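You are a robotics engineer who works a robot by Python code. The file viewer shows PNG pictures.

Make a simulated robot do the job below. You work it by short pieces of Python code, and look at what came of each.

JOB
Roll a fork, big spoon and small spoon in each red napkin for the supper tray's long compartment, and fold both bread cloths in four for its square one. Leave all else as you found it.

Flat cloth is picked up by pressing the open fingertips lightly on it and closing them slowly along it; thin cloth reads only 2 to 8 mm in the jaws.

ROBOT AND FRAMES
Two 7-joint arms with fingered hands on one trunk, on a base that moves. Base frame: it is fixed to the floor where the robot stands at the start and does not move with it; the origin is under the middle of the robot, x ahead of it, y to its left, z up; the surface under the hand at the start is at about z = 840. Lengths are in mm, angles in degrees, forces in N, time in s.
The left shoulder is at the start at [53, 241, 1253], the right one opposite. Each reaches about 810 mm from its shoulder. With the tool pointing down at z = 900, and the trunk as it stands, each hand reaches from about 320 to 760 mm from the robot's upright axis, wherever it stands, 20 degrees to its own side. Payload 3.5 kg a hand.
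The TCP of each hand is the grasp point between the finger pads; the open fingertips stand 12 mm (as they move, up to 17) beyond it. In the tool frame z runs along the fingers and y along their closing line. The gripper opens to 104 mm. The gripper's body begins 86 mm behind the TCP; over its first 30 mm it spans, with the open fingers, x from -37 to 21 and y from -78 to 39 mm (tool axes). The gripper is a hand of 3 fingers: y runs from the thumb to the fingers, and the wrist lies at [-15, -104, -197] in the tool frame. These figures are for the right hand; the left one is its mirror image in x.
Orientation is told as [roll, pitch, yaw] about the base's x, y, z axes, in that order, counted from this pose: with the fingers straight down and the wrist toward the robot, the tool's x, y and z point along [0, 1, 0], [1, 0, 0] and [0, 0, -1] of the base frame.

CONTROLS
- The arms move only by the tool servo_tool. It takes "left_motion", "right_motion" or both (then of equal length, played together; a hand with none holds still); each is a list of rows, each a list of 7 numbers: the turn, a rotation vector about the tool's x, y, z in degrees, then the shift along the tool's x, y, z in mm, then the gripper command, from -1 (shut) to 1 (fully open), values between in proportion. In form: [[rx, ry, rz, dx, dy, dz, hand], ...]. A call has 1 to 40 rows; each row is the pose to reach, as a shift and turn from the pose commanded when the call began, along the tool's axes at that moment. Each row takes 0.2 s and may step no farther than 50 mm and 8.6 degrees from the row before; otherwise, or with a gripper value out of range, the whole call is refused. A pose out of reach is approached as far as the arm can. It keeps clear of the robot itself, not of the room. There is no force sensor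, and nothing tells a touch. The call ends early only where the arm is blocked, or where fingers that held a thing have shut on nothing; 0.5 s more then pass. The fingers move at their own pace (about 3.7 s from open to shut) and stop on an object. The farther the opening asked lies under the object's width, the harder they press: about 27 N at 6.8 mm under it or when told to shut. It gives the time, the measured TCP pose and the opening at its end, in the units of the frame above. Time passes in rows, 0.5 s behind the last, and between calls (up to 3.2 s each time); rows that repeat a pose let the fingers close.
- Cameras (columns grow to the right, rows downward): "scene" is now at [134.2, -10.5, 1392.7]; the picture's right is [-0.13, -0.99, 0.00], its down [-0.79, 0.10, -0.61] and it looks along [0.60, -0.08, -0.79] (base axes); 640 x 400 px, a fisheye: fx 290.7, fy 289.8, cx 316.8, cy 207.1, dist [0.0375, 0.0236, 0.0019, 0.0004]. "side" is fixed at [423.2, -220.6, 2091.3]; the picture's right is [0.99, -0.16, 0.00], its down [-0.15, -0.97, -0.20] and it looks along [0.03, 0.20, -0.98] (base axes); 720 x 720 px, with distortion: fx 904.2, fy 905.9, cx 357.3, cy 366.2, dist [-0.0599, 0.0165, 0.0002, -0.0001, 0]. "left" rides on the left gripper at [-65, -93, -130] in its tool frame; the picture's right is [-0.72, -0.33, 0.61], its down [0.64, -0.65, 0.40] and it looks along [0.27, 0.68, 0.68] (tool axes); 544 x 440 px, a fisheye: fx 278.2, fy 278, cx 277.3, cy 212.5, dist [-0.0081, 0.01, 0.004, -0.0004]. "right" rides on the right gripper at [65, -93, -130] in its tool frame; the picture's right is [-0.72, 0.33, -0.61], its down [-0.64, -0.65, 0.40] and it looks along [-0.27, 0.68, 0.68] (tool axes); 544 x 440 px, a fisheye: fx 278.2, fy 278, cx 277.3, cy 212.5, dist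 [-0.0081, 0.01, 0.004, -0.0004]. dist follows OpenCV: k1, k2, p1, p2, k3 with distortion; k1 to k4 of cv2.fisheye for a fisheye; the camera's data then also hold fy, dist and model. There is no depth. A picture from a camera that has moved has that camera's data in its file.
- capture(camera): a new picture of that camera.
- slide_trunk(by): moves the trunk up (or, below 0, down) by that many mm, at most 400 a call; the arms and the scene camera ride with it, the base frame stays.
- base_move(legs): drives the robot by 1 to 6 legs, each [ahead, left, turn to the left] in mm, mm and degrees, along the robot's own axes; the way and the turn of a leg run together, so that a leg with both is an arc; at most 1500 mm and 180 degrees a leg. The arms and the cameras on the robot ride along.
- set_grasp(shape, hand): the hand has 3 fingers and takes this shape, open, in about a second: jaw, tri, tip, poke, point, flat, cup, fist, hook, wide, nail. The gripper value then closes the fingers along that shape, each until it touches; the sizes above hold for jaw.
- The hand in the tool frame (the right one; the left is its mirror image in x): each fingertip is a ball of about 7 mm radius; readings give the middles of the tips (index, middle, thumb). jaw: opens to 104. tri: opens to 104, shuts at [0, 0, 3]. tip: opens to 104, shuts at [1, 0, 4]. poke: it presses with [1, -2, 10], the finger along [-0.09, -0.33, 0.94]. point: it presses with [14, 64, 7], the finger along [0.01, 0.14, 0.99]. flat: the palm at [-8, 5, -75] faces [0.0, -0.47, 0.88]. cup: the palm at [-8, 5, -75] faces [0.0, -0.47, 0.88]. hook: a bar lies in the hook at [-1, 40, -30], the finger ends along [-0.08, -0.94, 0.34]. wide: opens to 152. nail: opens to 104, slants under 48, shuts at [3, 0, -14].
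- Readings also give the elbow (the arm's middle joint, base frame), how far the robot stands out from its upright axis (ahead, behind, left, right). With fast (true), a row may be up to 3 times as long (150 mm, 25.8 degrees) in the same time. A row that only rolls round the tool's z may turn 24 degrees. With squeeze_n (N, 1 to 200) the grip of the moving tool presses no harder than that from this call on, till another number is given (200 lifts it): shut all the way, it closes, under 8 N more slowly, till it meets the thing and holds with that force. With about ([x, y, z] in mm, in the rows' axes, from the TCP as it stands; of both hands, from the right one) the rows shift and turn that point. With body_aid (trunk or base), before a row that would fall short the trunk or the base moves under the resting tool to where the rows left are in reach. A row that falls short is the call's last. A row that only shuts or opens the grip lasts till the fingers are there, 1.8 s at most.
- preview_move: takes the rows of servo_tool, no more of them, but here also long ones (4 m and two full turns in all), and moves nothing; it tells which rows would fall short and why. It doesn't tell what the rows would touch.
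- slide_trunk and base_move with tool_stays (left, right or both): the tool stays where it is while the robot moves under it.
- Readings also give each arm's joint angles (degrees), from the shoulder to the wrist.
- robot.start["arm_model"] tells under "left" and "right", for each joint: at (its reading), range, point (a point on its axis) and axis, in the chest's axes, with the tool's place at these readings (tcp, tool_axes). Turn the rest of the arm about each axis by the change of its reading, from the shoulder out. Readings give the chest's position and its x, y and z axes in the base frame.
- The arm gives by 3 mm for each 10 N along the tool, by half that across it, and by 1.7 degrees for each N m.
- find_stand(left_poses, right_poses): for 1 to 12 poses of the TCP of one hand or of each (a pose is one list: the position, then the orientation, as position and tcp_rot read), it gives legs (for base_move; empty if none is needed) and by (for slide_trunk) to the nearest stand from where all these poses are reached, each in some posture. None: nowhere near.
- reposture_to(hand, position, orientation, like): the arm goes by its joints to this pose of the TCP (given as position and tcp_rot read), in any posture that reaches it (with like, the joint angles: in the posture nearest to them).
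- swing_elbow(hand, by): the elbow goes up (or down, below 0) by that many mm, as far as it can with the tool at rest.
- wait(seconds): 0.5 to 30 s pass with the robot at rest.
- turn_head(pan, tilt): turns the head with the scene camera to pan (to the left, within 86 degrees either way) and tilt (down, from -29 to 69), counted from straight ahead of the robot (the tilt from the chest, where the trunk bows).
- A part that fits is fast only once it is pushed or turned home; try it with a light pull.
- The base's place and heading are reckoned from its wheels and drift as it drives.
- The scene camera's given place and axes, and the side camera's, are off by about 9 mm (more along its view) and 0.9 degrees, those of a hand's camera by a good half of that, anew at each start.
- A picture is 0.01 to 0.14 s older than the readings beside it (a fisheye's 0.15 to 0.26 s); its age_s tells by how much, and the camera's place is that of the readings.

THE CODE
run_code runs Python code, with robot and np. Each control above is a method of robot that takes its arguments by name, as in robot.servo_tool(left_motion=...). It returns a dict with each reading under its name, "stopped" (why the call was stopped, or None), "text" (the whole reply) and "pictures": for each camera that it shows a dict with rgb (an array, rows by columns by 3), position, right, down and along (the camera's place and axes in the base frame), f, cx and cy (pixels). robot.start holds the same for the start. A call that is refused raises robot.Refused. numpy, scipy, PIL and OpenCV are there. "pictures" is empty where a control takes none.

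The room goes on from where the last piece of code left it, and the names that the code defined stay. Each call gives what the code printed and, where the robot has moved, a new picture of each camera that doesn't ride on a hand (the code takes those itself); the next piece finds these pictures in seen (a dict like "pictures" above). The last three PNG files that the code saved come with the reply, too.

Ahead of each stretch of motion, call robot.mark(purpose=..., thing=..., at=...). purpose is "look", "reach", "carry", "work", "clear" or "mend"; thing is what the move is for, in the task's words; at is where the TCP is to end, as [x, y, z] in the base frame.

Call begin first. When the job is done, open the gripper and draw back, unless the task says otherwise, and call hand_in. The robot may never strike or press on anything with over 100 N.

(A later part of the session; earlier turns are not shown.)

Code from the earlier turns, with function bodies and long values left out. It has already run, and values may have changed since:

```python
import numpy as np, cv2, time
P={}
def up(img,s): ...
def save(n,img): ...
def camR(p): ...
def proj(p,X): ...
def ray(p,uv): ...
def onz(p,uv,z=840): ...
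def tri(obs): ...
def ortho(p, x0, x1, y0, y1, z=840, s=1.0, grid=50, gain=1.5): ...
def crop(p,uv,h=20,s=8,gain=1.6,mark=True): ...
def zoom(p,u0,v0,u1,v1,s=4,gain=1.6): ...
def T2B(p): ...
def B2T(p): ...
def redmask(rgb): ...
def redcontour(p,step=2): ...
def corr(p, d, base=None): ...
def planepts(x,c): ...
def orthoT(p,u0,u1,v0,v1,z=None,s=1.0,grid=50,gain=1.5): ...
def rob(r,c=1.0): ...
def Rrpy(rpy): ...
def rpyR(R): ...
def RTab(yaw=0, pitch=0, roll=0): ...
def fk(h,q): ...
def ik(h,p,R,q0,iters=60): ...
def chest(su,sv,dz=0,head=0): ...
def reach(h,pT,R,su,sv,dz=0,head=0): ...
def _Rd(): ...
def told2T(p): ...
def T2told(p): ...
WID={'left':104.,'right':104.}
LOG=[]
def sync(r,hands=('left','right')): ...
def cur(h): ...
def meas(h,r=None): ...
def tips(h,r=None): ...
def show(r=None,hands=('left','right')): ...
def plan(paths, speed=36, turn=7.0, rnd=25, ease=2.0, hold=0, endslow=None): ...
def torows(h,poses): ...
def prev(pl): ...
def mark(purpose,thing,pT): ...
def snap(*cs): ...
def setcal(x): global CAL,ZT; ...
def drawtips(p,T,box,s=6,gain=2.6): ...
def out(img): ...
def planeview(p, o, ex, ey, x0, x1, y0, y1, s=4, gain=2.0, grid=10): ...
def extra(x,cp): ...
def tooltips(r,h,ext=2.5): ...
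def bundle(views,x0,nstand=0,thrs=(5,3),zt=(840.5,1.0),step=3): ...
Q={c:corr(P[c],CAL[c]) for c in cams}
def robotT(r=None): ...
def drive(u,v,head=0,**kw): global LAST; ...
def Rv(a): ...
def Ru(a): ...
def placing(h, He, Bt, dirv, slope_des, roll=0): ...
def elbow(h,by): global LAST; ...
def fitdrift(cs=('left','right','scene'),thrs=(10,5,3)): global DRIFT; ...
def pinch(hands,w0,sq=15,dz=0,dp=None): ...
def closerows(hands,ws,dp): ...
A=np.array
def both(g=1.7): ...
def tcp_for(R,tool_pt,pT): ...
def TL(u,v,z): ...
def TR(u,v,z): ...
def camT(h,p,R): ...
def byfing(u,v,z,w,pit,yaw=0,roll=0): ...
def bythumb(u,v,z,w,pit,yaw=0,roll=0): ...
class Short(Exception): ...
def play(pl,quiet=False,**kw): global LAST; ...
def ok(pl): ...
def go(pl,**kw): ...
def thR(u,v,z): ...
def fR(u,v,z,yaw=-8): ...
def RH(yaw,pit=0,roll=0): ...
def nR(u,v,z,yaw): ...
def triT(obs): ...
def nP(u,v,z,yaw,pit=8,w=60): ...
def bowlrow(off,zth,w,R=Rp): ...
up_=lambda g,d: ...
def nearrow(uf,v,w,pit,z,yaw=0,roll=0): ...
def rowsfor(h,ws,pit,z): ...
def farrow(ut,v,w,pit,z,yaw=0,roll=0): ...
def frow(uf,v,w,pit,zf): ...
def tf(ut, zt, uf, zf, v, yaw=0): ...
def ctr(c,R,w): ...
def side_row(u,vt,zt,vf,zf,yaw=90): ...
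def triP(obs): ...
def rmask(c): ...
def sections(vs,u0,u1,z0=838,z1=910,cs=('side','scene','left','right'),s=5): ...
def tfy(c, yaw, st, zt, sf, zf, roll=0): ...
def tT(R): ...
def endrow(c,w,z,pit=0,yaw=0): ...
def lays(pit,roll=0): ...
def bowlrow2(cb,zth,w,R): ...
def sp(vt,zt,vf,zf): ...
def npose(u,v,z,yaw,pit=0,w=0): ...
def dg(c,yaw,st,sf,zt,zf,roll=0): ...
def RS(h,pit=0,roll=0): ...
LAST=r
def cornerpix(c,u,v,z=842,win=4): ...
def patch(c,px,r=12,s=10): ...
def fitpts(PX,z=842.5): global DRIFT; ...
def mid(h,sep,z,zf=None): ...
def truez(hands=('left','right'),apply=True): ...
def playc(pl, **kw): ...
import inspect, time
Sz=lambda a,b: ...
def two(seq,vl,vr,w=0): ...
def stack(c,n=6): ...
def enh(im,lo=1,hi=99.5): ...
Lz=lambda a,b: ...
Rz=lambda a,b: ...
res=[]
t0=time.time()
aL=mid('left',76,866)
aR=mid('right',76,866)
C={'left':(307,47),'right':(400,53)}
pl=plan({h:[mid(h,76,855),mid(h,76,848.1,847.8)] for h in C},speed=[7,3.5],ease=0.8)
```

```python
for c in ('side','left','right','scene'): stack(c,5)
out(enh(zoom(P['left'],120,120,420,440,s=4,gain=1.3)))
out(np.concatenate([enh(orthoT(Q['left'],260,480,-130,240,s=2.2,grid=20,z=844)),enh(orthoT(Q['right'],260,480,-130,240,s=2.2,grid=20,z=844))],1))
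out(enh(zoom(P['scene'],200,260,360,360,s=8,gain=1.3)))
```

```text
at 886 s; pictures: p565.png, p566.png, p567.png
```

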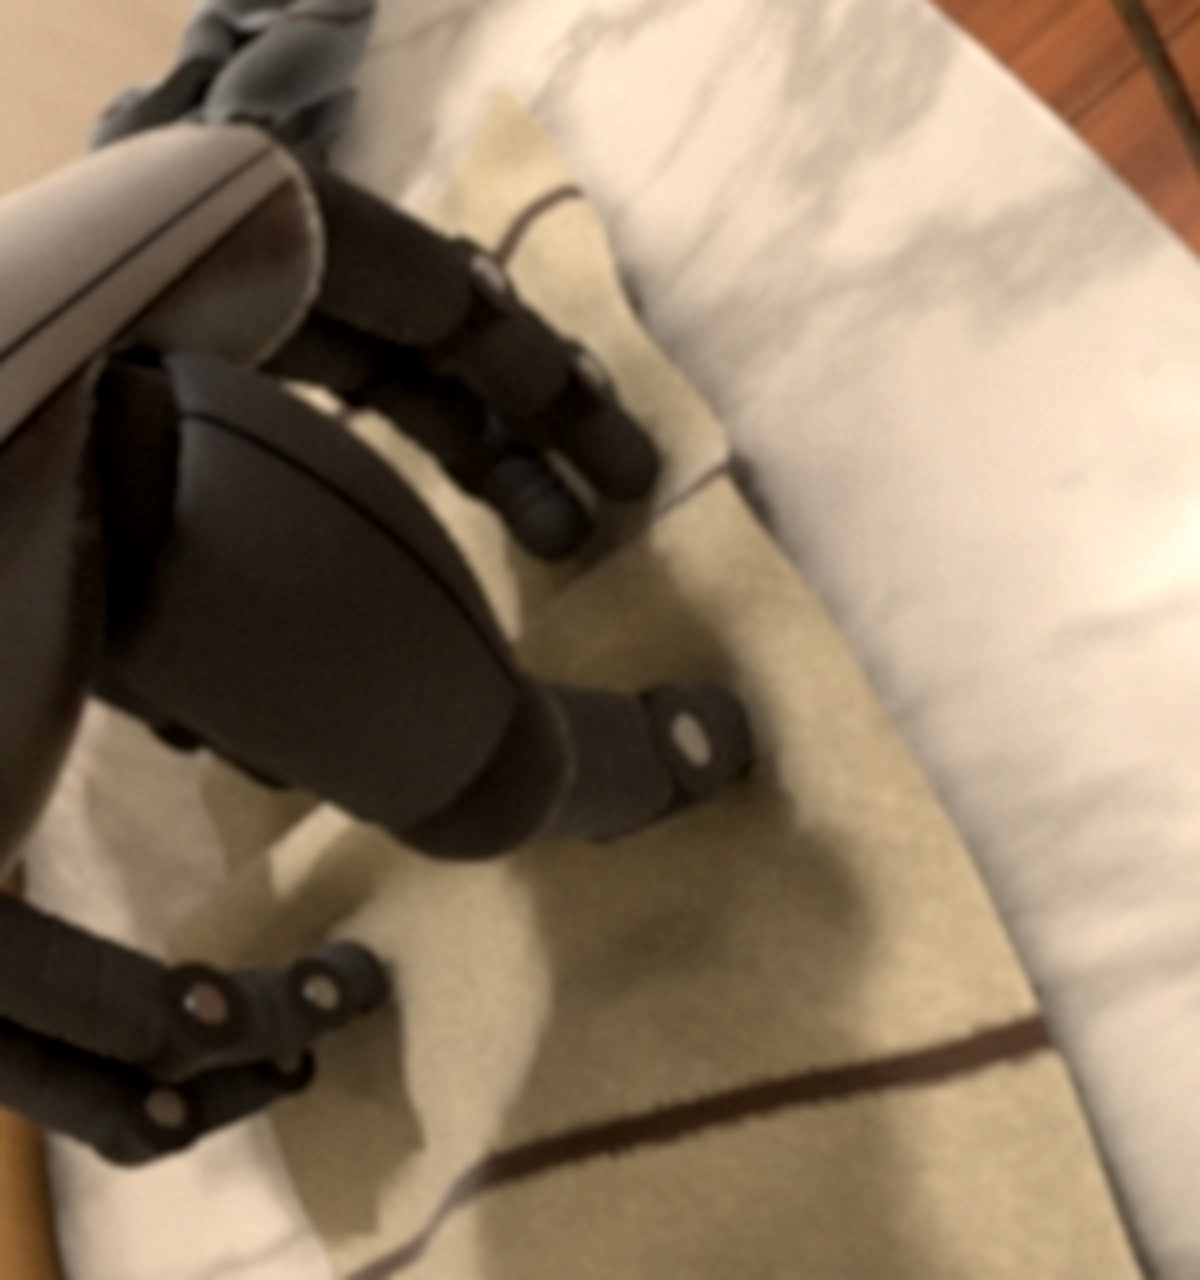

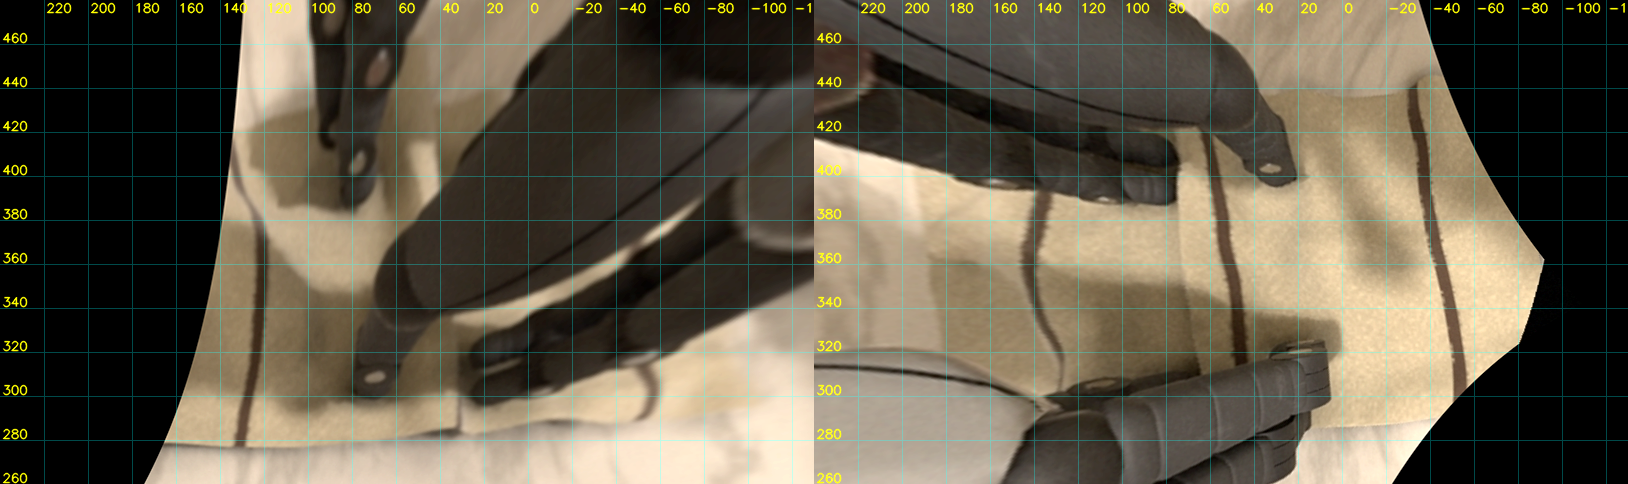

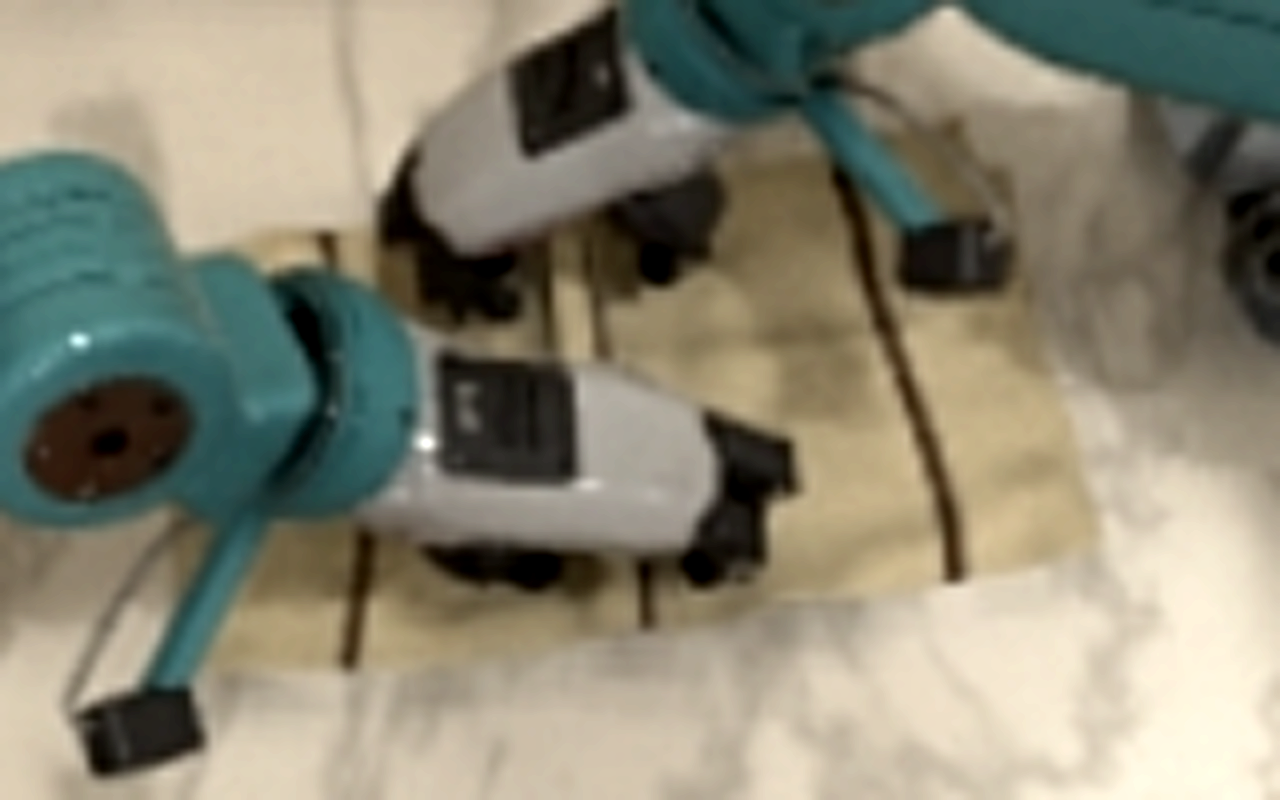

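```python
print(WID)
S0={'left':49,'right':49}
pl={h:[mid(h,S0[h]-3.6*k,847.5,847.1) for k in (0,1,1,2,2,3,3,4,4,5,5,6,6,7,7)] for h in C}
playc(pl,squeeze_n=27)
print(tips('left').round(1),tips('right').round(1))
snap('side','scene','left','right'); both(1.6)
out(enh(orthoT(Q['side'],260,480,-130,260,s=3,grid=20)))
out(enh(zoom(P['scene'],200,260,360,360,s=8,gain=1.3)))
```

```text
{'left': 33.5, 'right': 31.3}
left T [307.1  46.7 851.5] err [ 0.1 -0.1  0.6] rot err 0.1 w 9.9 tips [[-6.2, 9.6, 3.3], [11.0, 7.9, 2.1], [-1.2, -5.9, 1.2]] q [41, 33, -93, 93, 62, -29, -30] elbow [ 220.  380. 1185.]
right T [400.4  53.2 851.7] err [ 0.4 -0.   0.8] rot err 0.2 w 8.4 tips [[5.9, 10.8, 3.3], [-11.1, 9.0, 3.2], [1.5, -4.3, 1.3]] q [42, 7, -78, 58, 78, -42, -58] elbow [ 262. -251. 1166.]
t 889.0
[[301.5  36.7 848.4]
 [318.6  39.4 849.6]
 [305.6  52.5 850.2]] [[393.9  63.7 848.6]
 [411.   62.8 848.7]
 [399.1  48.8 850.3]]
at 889 s; pictures: scene, side, p568.png, p569.png, p570.png
```

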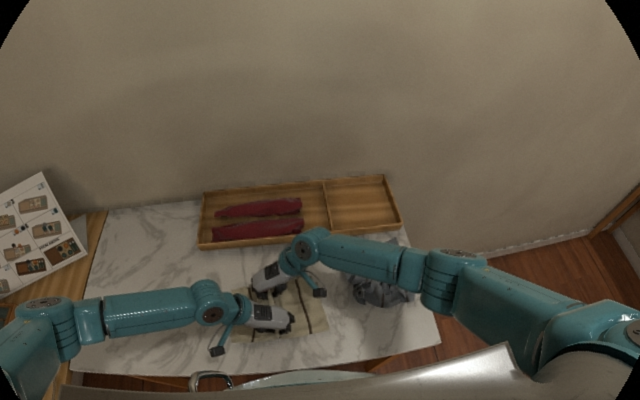

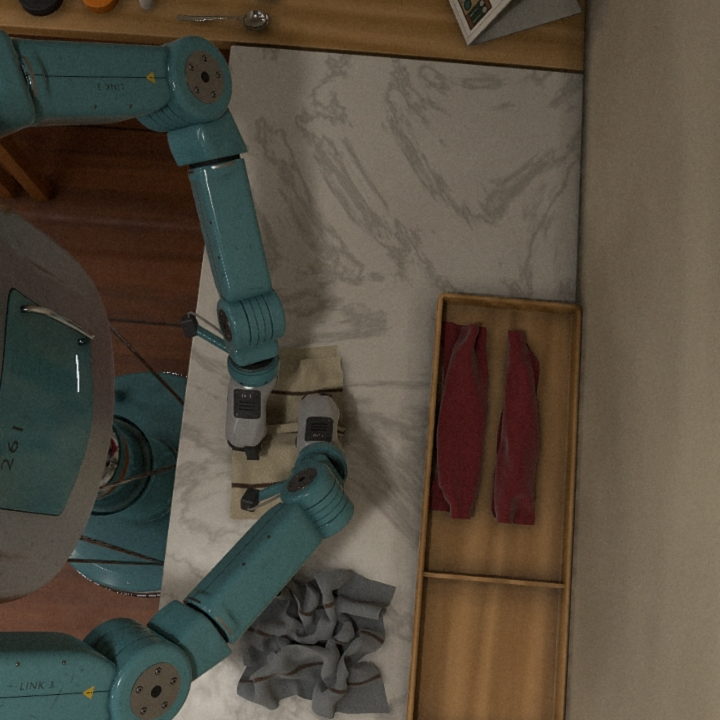

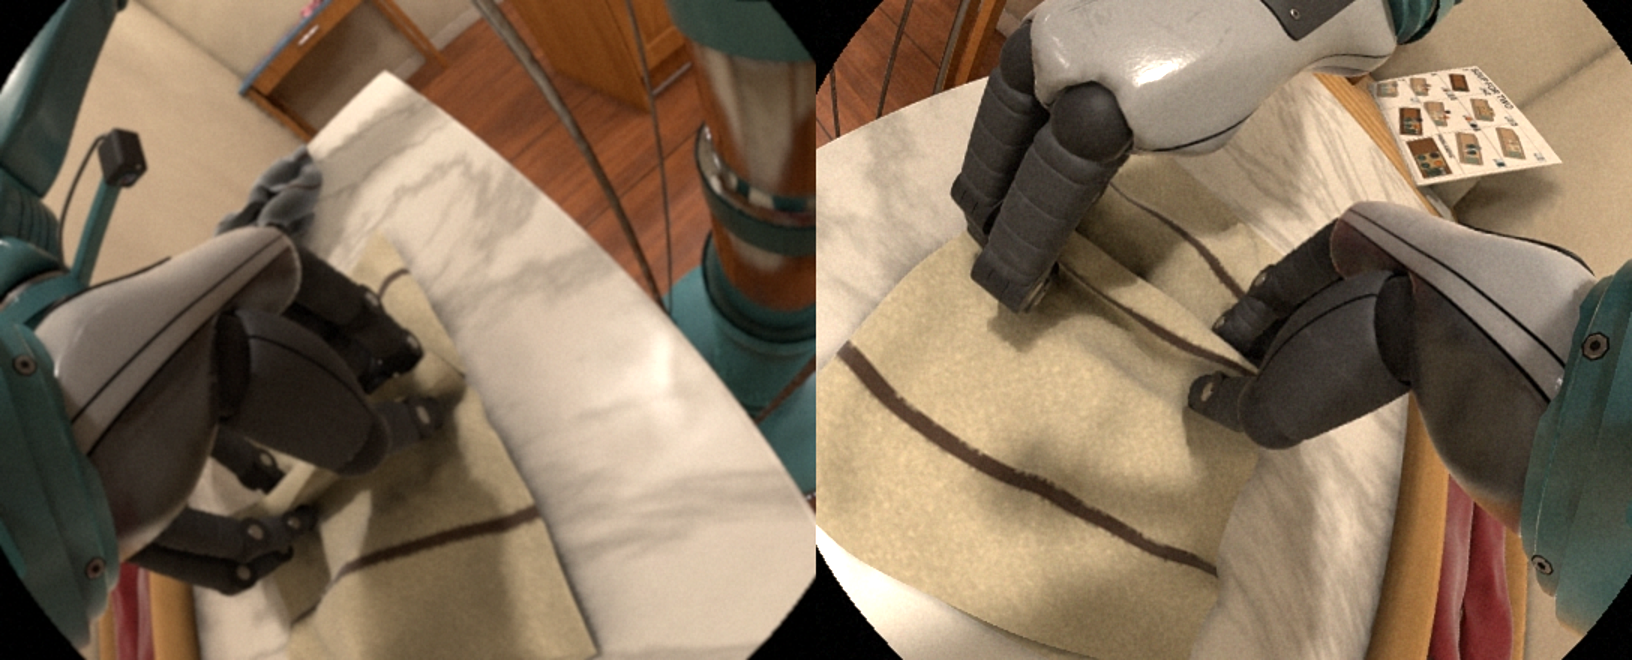

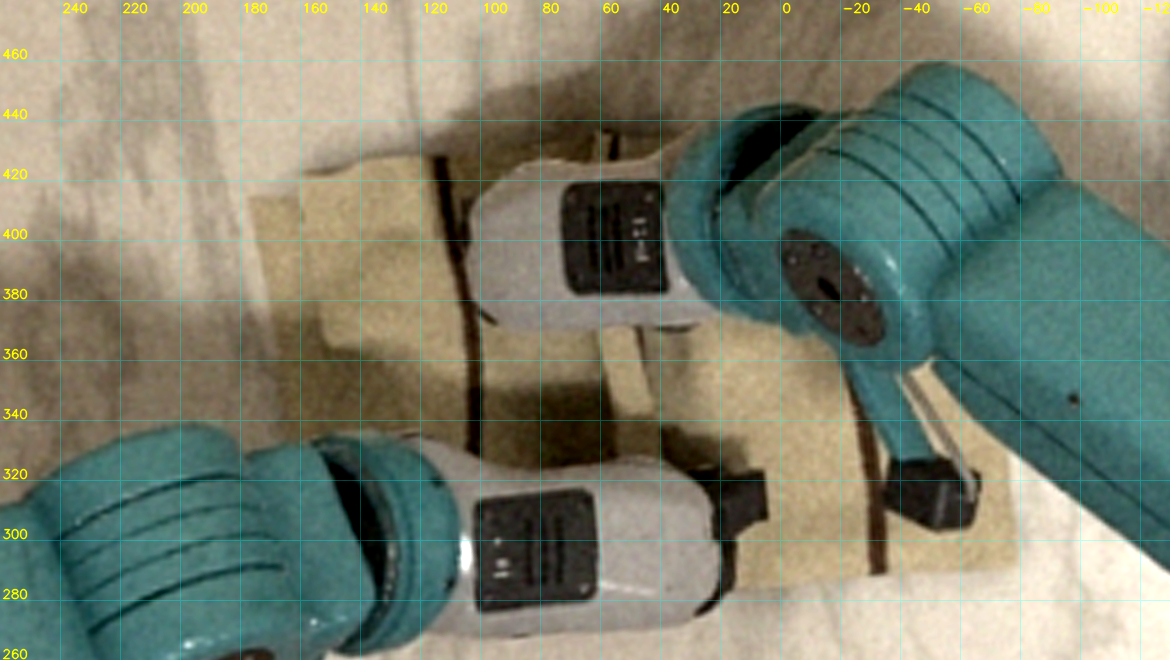

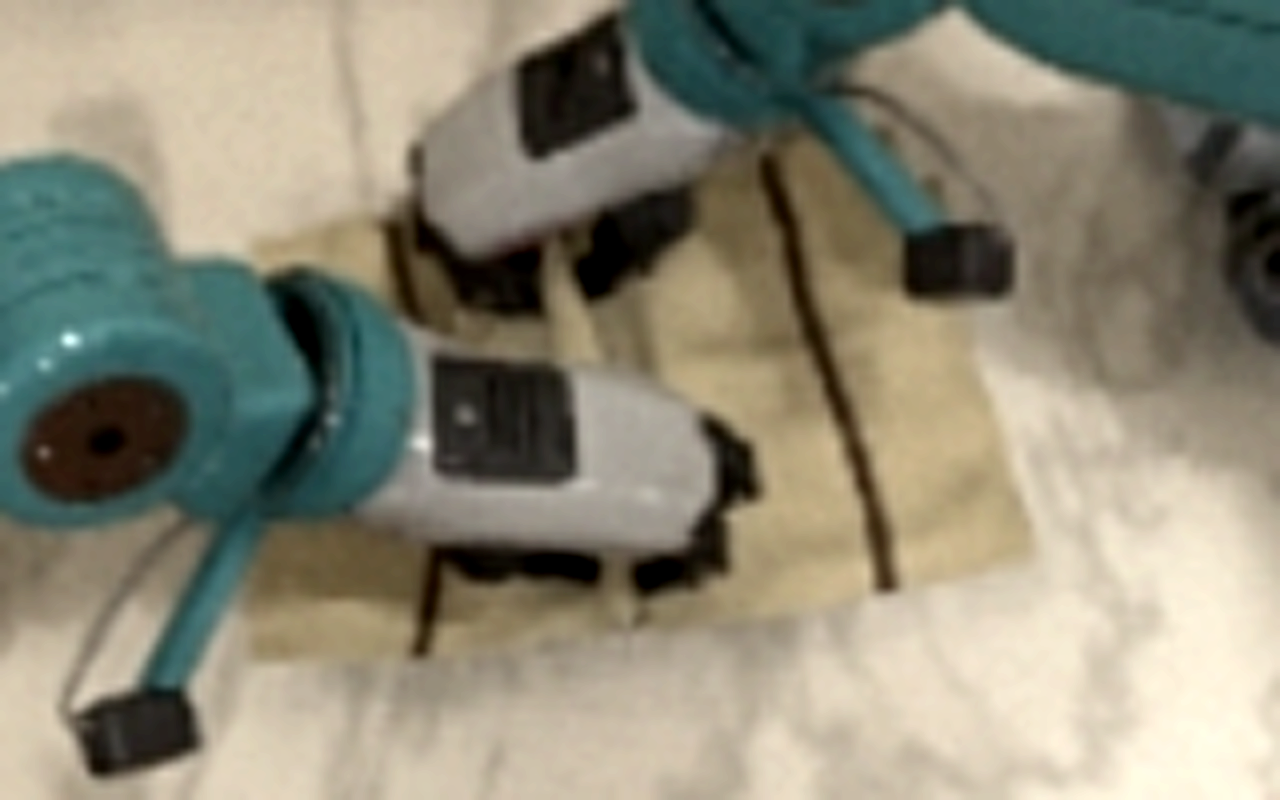

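```python
pl={h:[(cur(h)[0]+[0,0,0.5],cur(h)[1],0)]*4 for h in C}
playc(pl,squeeze_n=27)
mark('carry','beige bread cloth',(470,30,1000))
pl=plan({'left':[(A([307,47,875.]),RTab(-87),0),(A([318,46,940.]),RTab(-88,-3),0),(A([377,30,1000.]),RTab(-90,-10),0)],
         'right':[(A([400,53,875.]),RTab(93),0),(A([411,50,940.]),RTab(92,-3),0),(A([470,30,1000.]),RTab(90,-10),0)]},speed=[7,15,20],ease=1.5); go(pl)
snap('side','scene','left','right'); both(1.6)
out(enh(zoom(P['scene'],180,200,380,360,s=6,gain=1.3)))
```

```text
left T [307.7  46.7 851.8] err [ 0.6 -0.   0.4] rot err 0.1 w 3.1 tips [[-9.2, 7.0, 3.2], [10.0, 5.7, 3.0], [-0.5, -5.6, 0.7]] q [41, 33, -93, 93, 62, -29, -30] elbow [ 220.  380. 1185.]
right T [399.5  53.5 852. ] err [-0.5  0.2  0.6] rot err 0.2 w 2.2 tips [[7.4, 7.8, 3.7], [-10.6, 3.6, 2.0], [0.9, -1.7, 1.3]] q [42, 7, -78, 58, 78, -42, -57] elbow [ 262. -251. 1166.]
t 891.3
14 rows: every row is in reach
left T [377.7  30.  999.5] err [ 0.7  0.  -0.5] rot err 0.1 w 0.9 tips [[-7.9, 7.5, 4.6], [10.0, 5.7, 3.0], [0.0, -4.0, 1.7]] q [54, 36, -85, 111, 58, -47, -20] elbow [ 260.  393. 1238.]
right T [470.1  30.3 999.9] err [ 0.1  0.3 -0.1] rot err 0.4 w 0.6 tips [[8.8, 7.9, 4.3], [-10.6, 3.6, 2.0], [0.9, -1.7, 1.3]] q [55, 18, -76, 84, 67, -51, -35] elbow [ 304. -309. 1224.]
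t 894.7
at 895 s; pictures: scene, side, p571.png, p572.png
```

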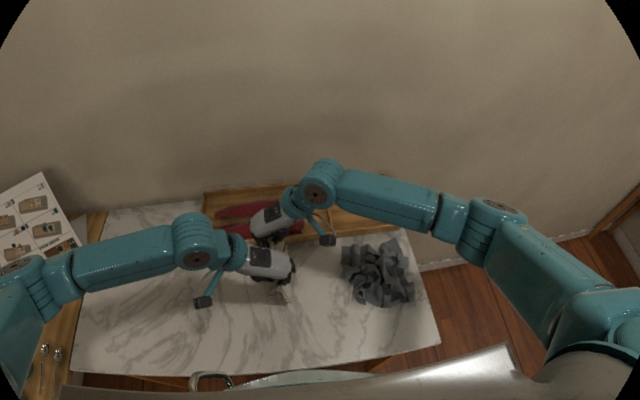

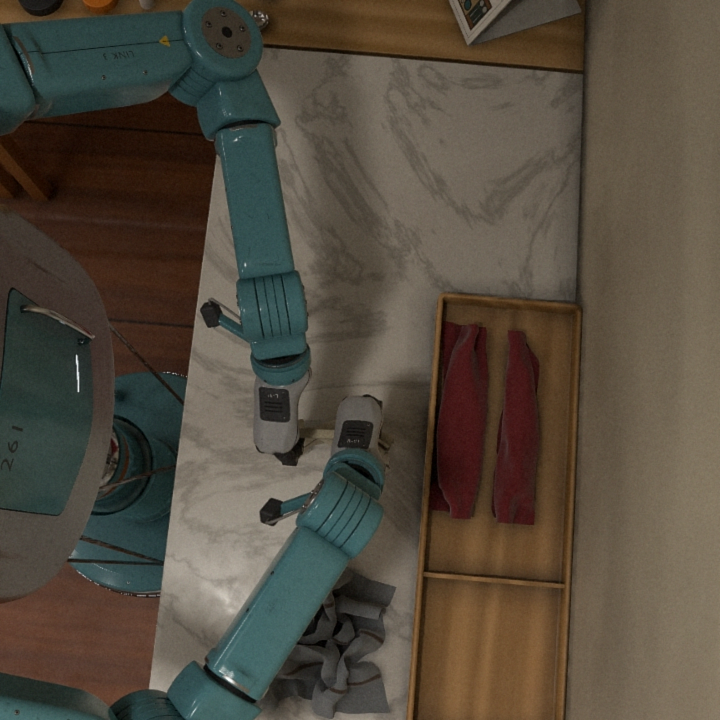

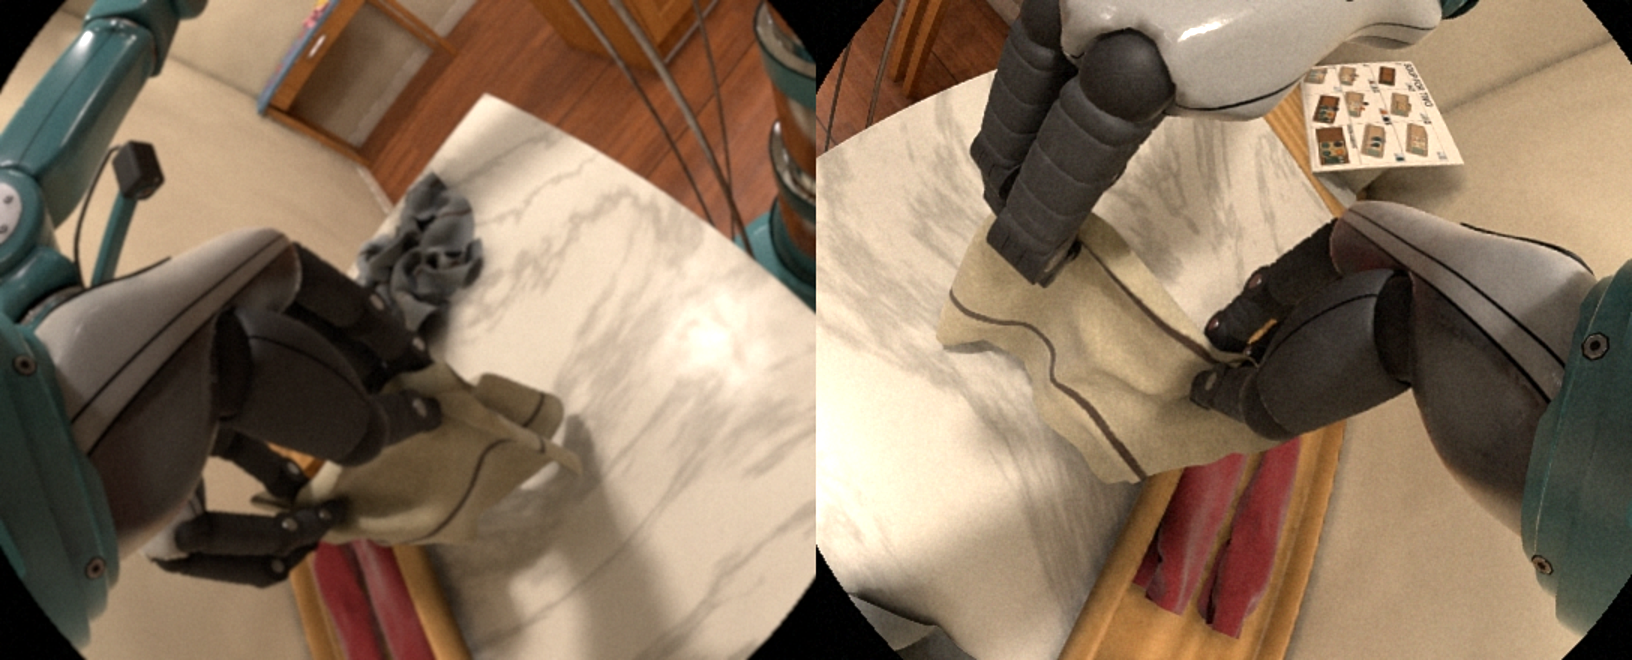

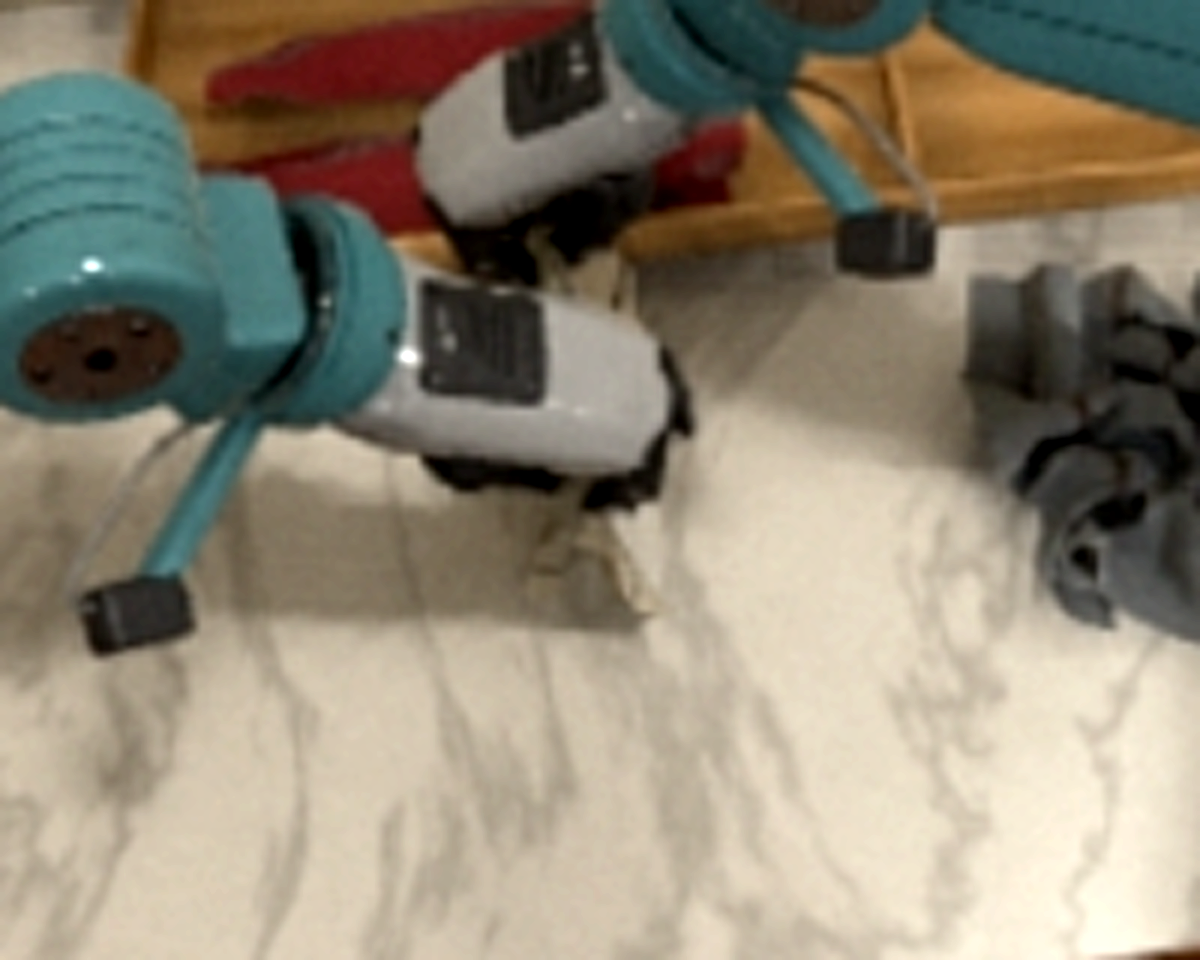

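```python
print('-v near corner',triP([('right',((938-816)/1.5,345/1.5)),('scene',(180+650/6,200+612/6))]))
print('+v near corner',triP([('left',(580/1.5,475/1.5)),('scene',(180+535/6,200+592/6))]))
print('-v stripe near',triP([('right',((950-816)/1.5,292/1.5)),('left',(541/1.5,395/1.5))]))
out(enh(zoom(P['left'],150,200,420,400,s=5,gain=1.3)))
out(enh(zoom(P['right'],60,120,330,340,s=5,gain=1.3)))
for dz in (140,60,-20):
    print(dz,[round(reach(h,A([u,25,1015]),RTab(y,-20,0),27,-5,dz,0)[0]) for h,u,y in (('left',500,-90),('right',593,90))])
```

```text
-v near corner (array([375.2,  12.6, 847.9]), [2.7, 2.7])
+v near corner (array([384.4,  61.1, 863.5]), [0.2, 0.2])
-v stripe near (array([362.7,  18.7, 905.4]), [0.2, 0.2])
140 [47, 34]
60 [39, 37]
-20 [35, 37]
at 895 s; pictures: p573.png, p574.png
```

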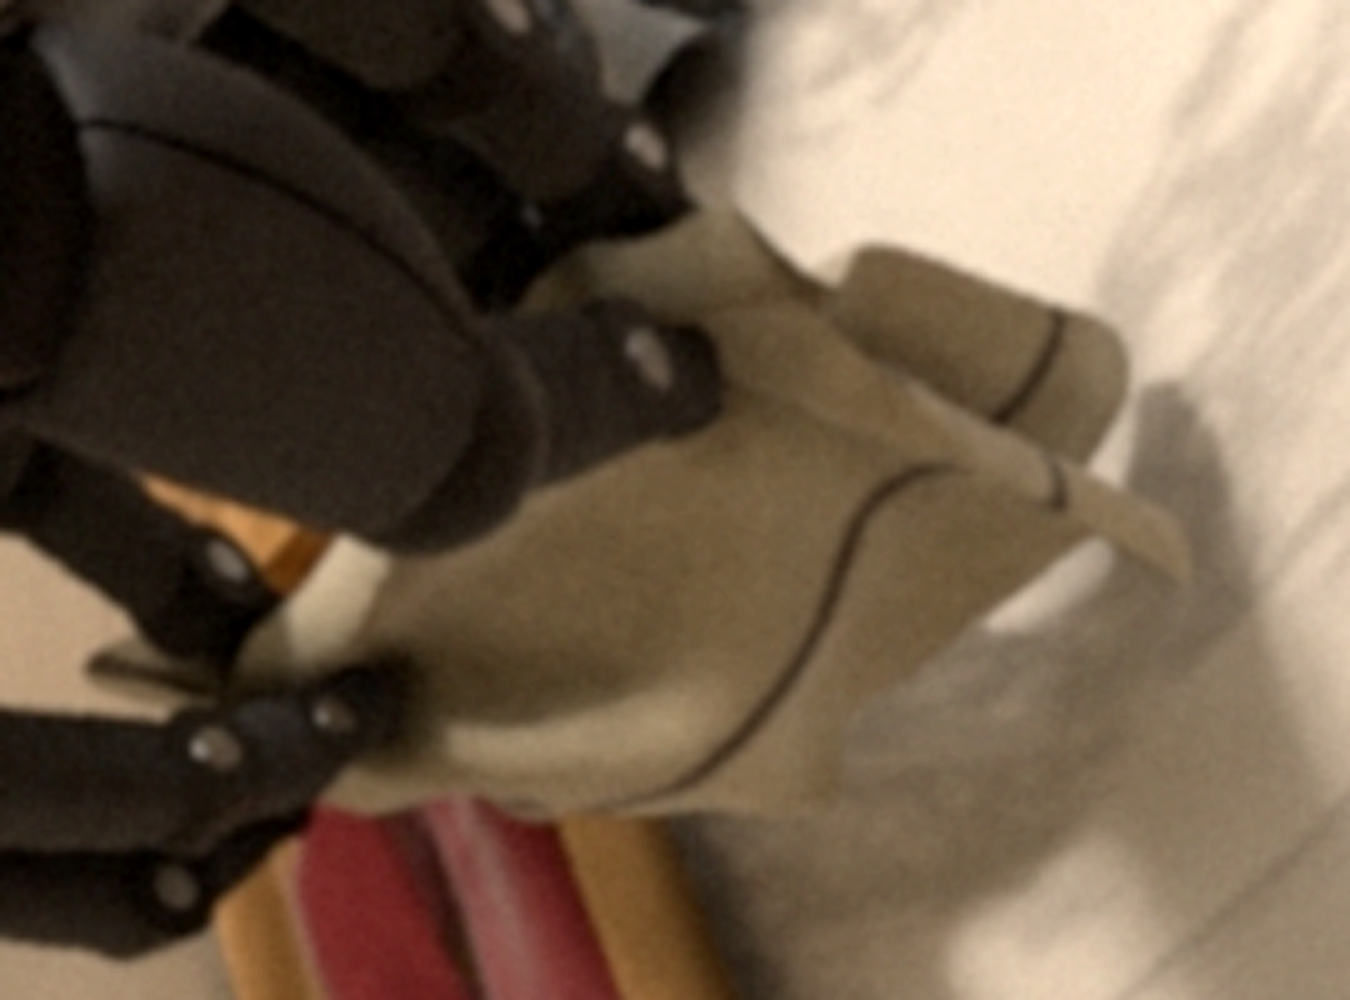

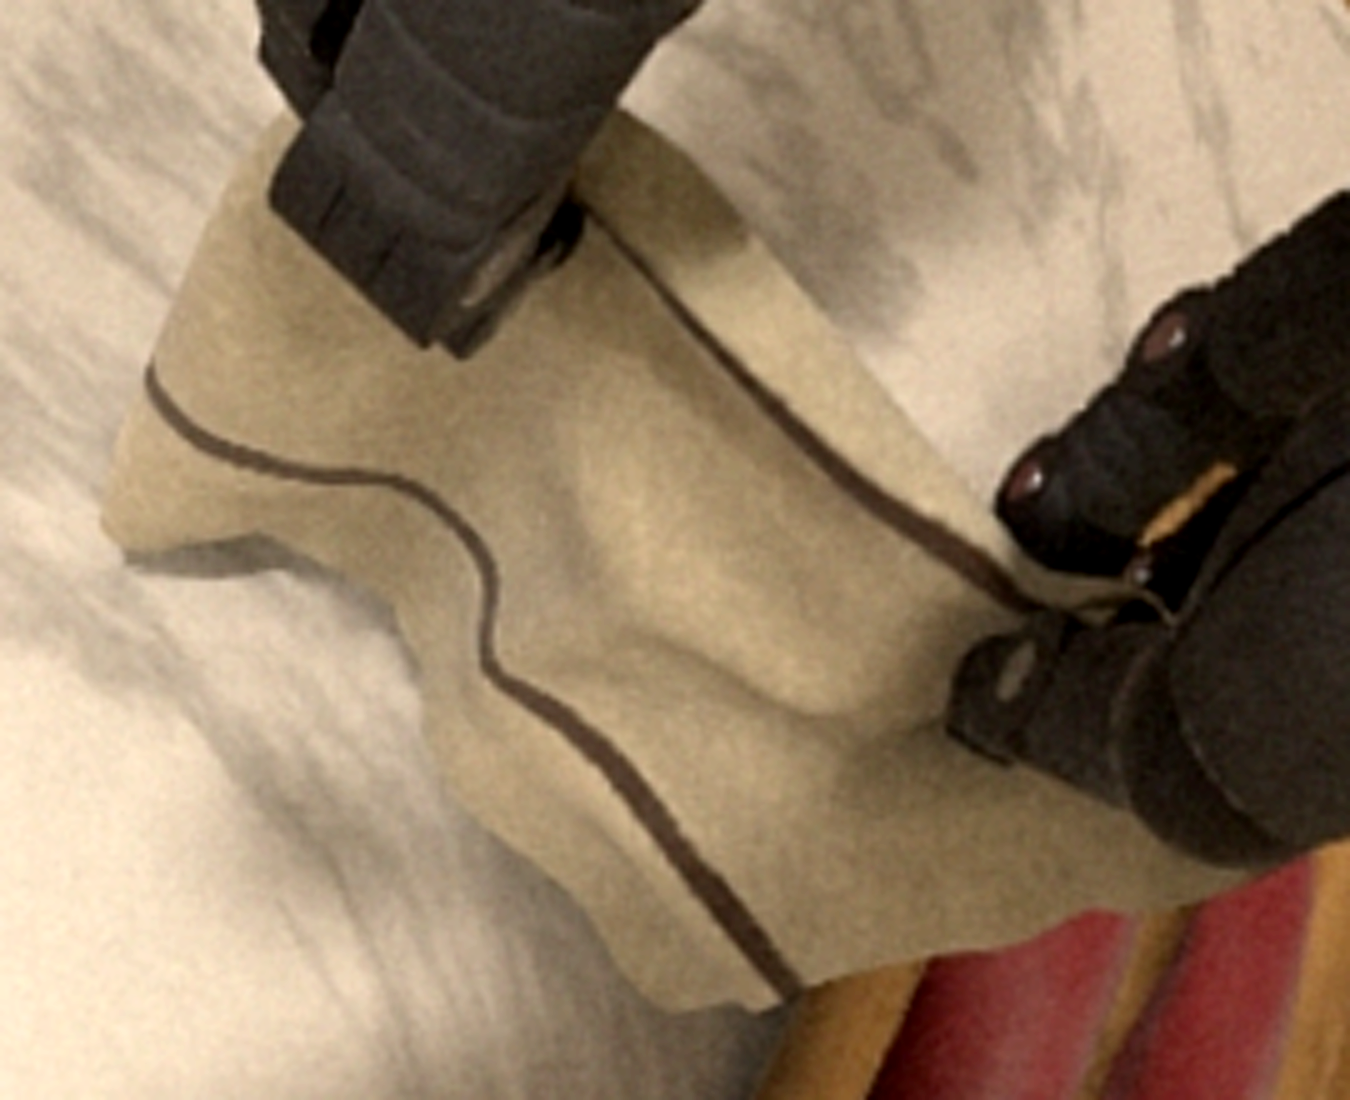

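```python
res=[]
for (su,sv) in [(55,-105),(65,-95),(65,-75)]:
  for head in (0,-4,-8):
    for dz in (-60,-30):
      for pit in (-10,-15,-20):
        m=[]
        for v,z in [(-90,995),(-215,950),(-268,868)]:
            m.append(reach('left',A([592,v,z]),RTab(-90,pit,0),su,sv,dz,head)[0]); m.append(reach('right',A([685,v,z]),RTab(90,pit,0),su,sv,dz,head)[0])
        res.append((round(min(m)),su,sv,head,dz,pit,np.round(m,0)))
res.sort(key=lambda r:(-r[5],-r[0]))
for pit in (-10,-15,-20):
    for r in [r for r in res if r[5]==pit][:7]: print(r)
```

```text
(11, 65, -75, -4, -60, -10, array([43., 17., 25., 35., 11., 15.]))
(10, 65, -95, -4, -60, -10, array([43., 10., 28., 33., 16., 19.]))
(9, 55, -105, 0, -60, -10, array([43., 18., 23., 38.,  9., 30.]))
(9, 65, -95, 0, -60, -10, array([42., 25., 22., 40.,  9., 38.]))
(6, 55, -105, 0, -30, -10, array([43., 18., 22., 37.,  6., 19.]))
(6, 65, -95, 0, -30, -10, array([43., 25., 22., 41.,  6., 32.]))
(2, 65, -75, 0, -60, -10, array([39., 28., 18., 39.,  2., 37.]))
(19, 65, -95, -4, -60, -15, array([46., 20., 30., 38., 19., 38.]))
(18, 65, -95, -4, -30, -15, array([49., 20., 30., 37., 18., 31.]))
(14, 55, -105, -4, -60, -15, array([46., 14., 31., 34., 20., 30.]))
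(14, 65, -75, -4, -60, -15, array([46., 24., 27., 40., 14., 37.]))
(13, 55, -105, -4, -30, -15, array([49., 13., 31., 33., 18., 18.]))
(13, 65, -75, -4, -30, -15, array([48., 24., 27., 39., 13., 30.]))
(13, 65, -75, -8, -60, -15, array([46., 13., 33., 31., 21., 14.]))
(21, 55, -105, -4, -60, -20, array([48., 21., 33., 38., 22., 41.]))
(21, 55, -105, -4, -30, -20, array([48., 21., 33., 38., 21., 37.]))
(21, 65, -95, -4, -60, -20, array([46., 25., 32., 42., 21., 44.]))
(20, 65, -95, -4, -30, -20, array([46., 25., 32., 41., 20., 42.]))
(20, 65, -75, -8, -60, -20, array([43., 20., 34., 36., 23., 36.]))
(20, 65, -75, -8, -30, -20, array([43., 20., 34., 35., 22., 28.]))
(17, 65, -75, -4, -60, -20, array([48., 28., 28., 44., 17., 46.]))
at 895 s; pictures: none, as the robot has not moved
```

```python
for dz in (140,50,-45):
    print(dz,[round(reach(h,A([u,25,1030]),RTab(y,-13,0),27,-5,dz,0)[0]) for h,u,y in (('left',470,-90),('right',563,90))])
mark('carry','beige bread cloth',(596,-88,1030))
pl=plan({'left':[(A([470,25,1030.]),RTab(-88,-13),0)],'right':[(A([563,28,1030.]),RTab(92,-13),0)]},speed=22,ease=2); go(pl)
r=robot.slide_trunk(by=-185,tool_stays='both'); LAST=r; LOG.append(r); print(r['stopped']); sync(r); show(r)
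print(WID, r['text'][:200])
WID['left']=0; WID['right']=0
snap('side','scene','left','right'); both(1.6)
```

```text
140 [43, 36]
50 [35, 38]
-45 [33, 37]
7 rows: every row is in reach
left T [ 470.9   24.8 1029.7] err [ 0.9 -0.2 -0.3] rot err 0.1 w 0.9 tips [[-7.9, 7.5, 4.6], [10.0, 5.7, 3.0], [0.0, -4.0, 1.7]] q [62, 30, -82, 96, 71, -46, -32] elbow [ 293.  367. 1262.]
right T [ 562.6   28.3 1029.7] err [-0.4  0.3 -0.3] rot err 0.3 w 0.6 tips [[8.8, 7.9, 4.3], [-10.6, 3.6, 2.0], [0.9, -1.7, 1.3]] q [62, 9, -70, 59, 80, -54, -57] elbow [ 330. -261. 1255.]
t 896.8
None
left T [ 470.4   25.3 1030.3] err [0. 0. 0.] rot err 0.0 w 0.9 tips [[-7.9, 7.5, 4.6], [10.0, 5.7, 3.0], [0.0, -4.0, 1.7]] q [84, 34, -71, 114, 81, -66, -16] elbow [ 347.  386. 1156.]
right T [ 562.9   28.3 1030.6] err [0. 0. 0.] rot err 0.0 w 0.6 tips [[8.8, 7.9, 4.3], [-10.6, 3.6, 2.0], [0.9, -1.7, 1.3]] q [83, 16, -65, 83, 82, -71, -35] elbow [ 388. -298. 1147.]
t 900.3
{'left': 0, 'right': 0} t: 900.3
left_position: [456.7, -96.2, 1030.3]
left_tcp_rot: [13.0, -0.4, -103.6]
left_width: 0.9
left_shape: jaw
left_fingertips: [[-7.9, 7.5, 4.6], [10.0, 5.7, 3.0], [0.0, -4.0, 1.7]]
left_joint ang
at 900 s; pictures: scene, side, p575.png
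```

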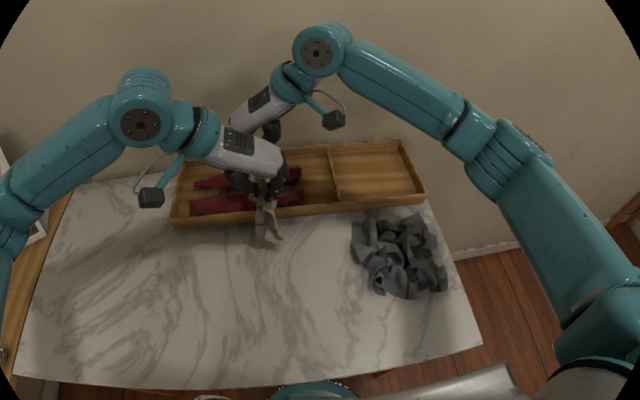

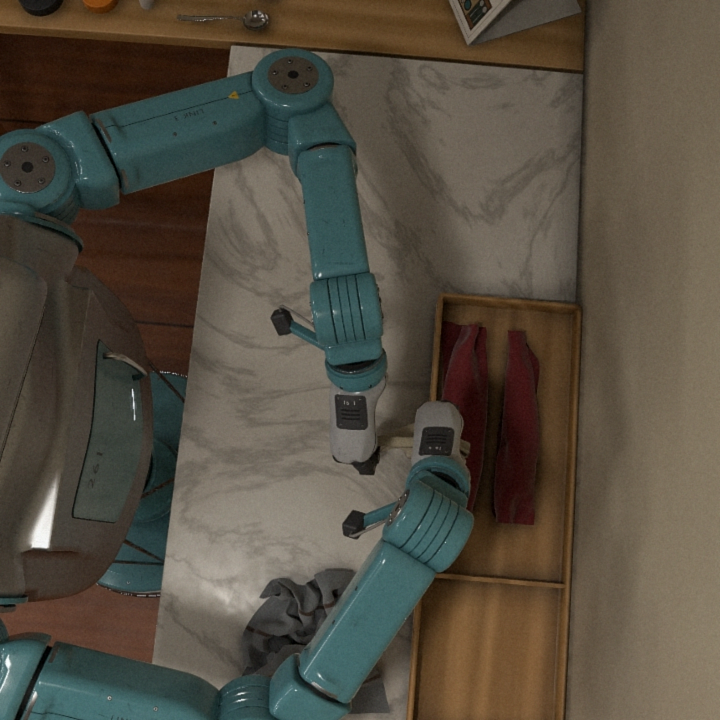

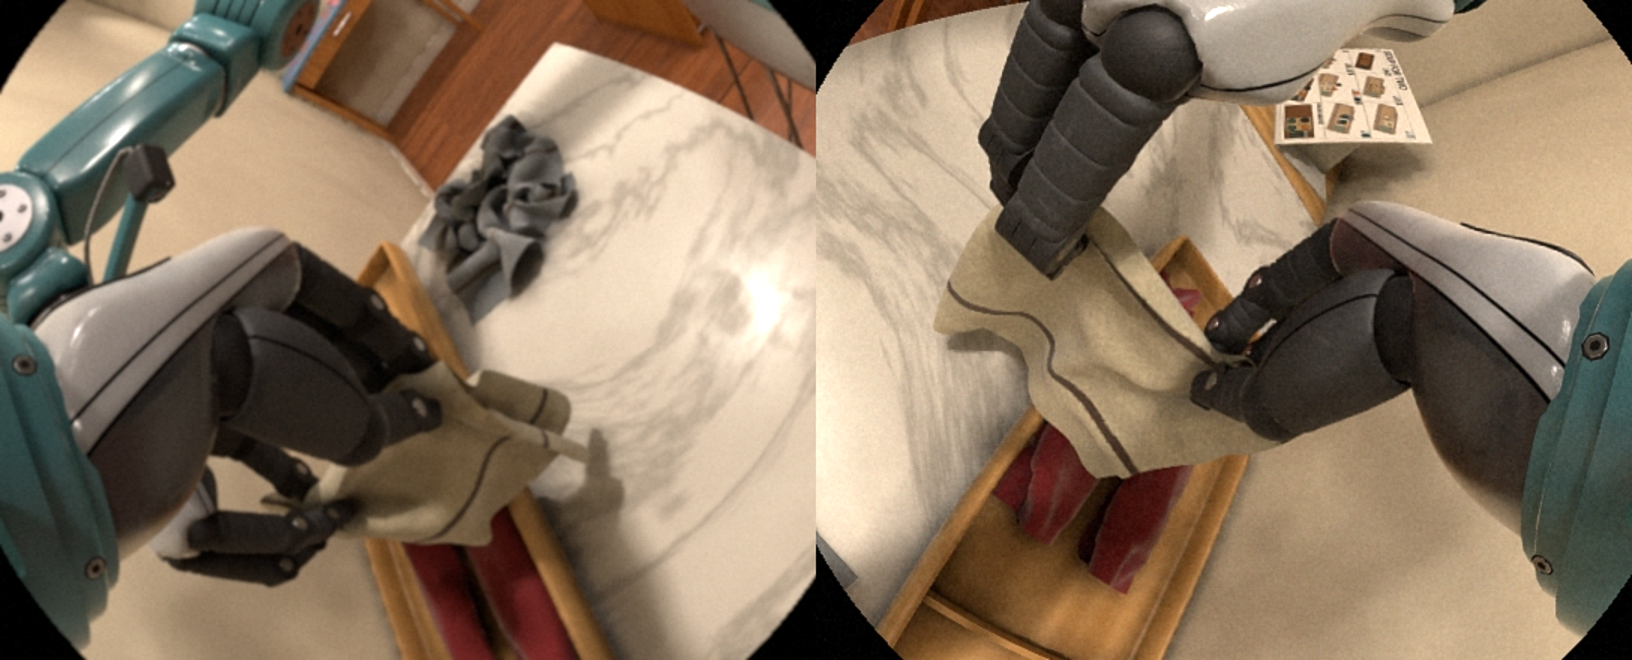

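```python
drive(60,-100,-2)
WID['left']=0; WID['right']=0
print(LAST['stopped'])
snap('side','scene','left','right')
out(np.concatenate([orthoT(Q[c],480,790,-360,-20,s=2.2,z=872,grid=20) for c in ('side','scene')],1))
out(np.concatenate([orthoT(Q[c],480,790,-360,120,s=1.6,z=872,grid=20) for c in ('left','right')],1))
```

```text
leg [ 31.6 -92.4] -2.6
left T [ 503.1  -89.9 1029.8] err [0. 0. 0.] rot err 0.0 w 0.9 tips [[-7.9, 7.5, 4.6], [10.0, 5.7, 3.0], [0.0, -4.0, 1.7]] q [84, 34, -71, 114, 81, -66, -16] elbow [ 396.  277. 1155.]
right T [ 595.5  -90.4 1030. ] err [0. 0. 0.] rot err 0.0 w 0.6 tips [[8.8, 7.9, 4.3], [-10.6, 3.6, 2.0], [0.9, -1.7, 1.3]] q [83, 16, -65, 83, 82, -71, -35] elbow [ 406. -408. 1147.]
t 901.7
robot [ 61.  -98.   -1.6]
None
at 902 s; pictures: scene, side, p576.png, p577.png
```

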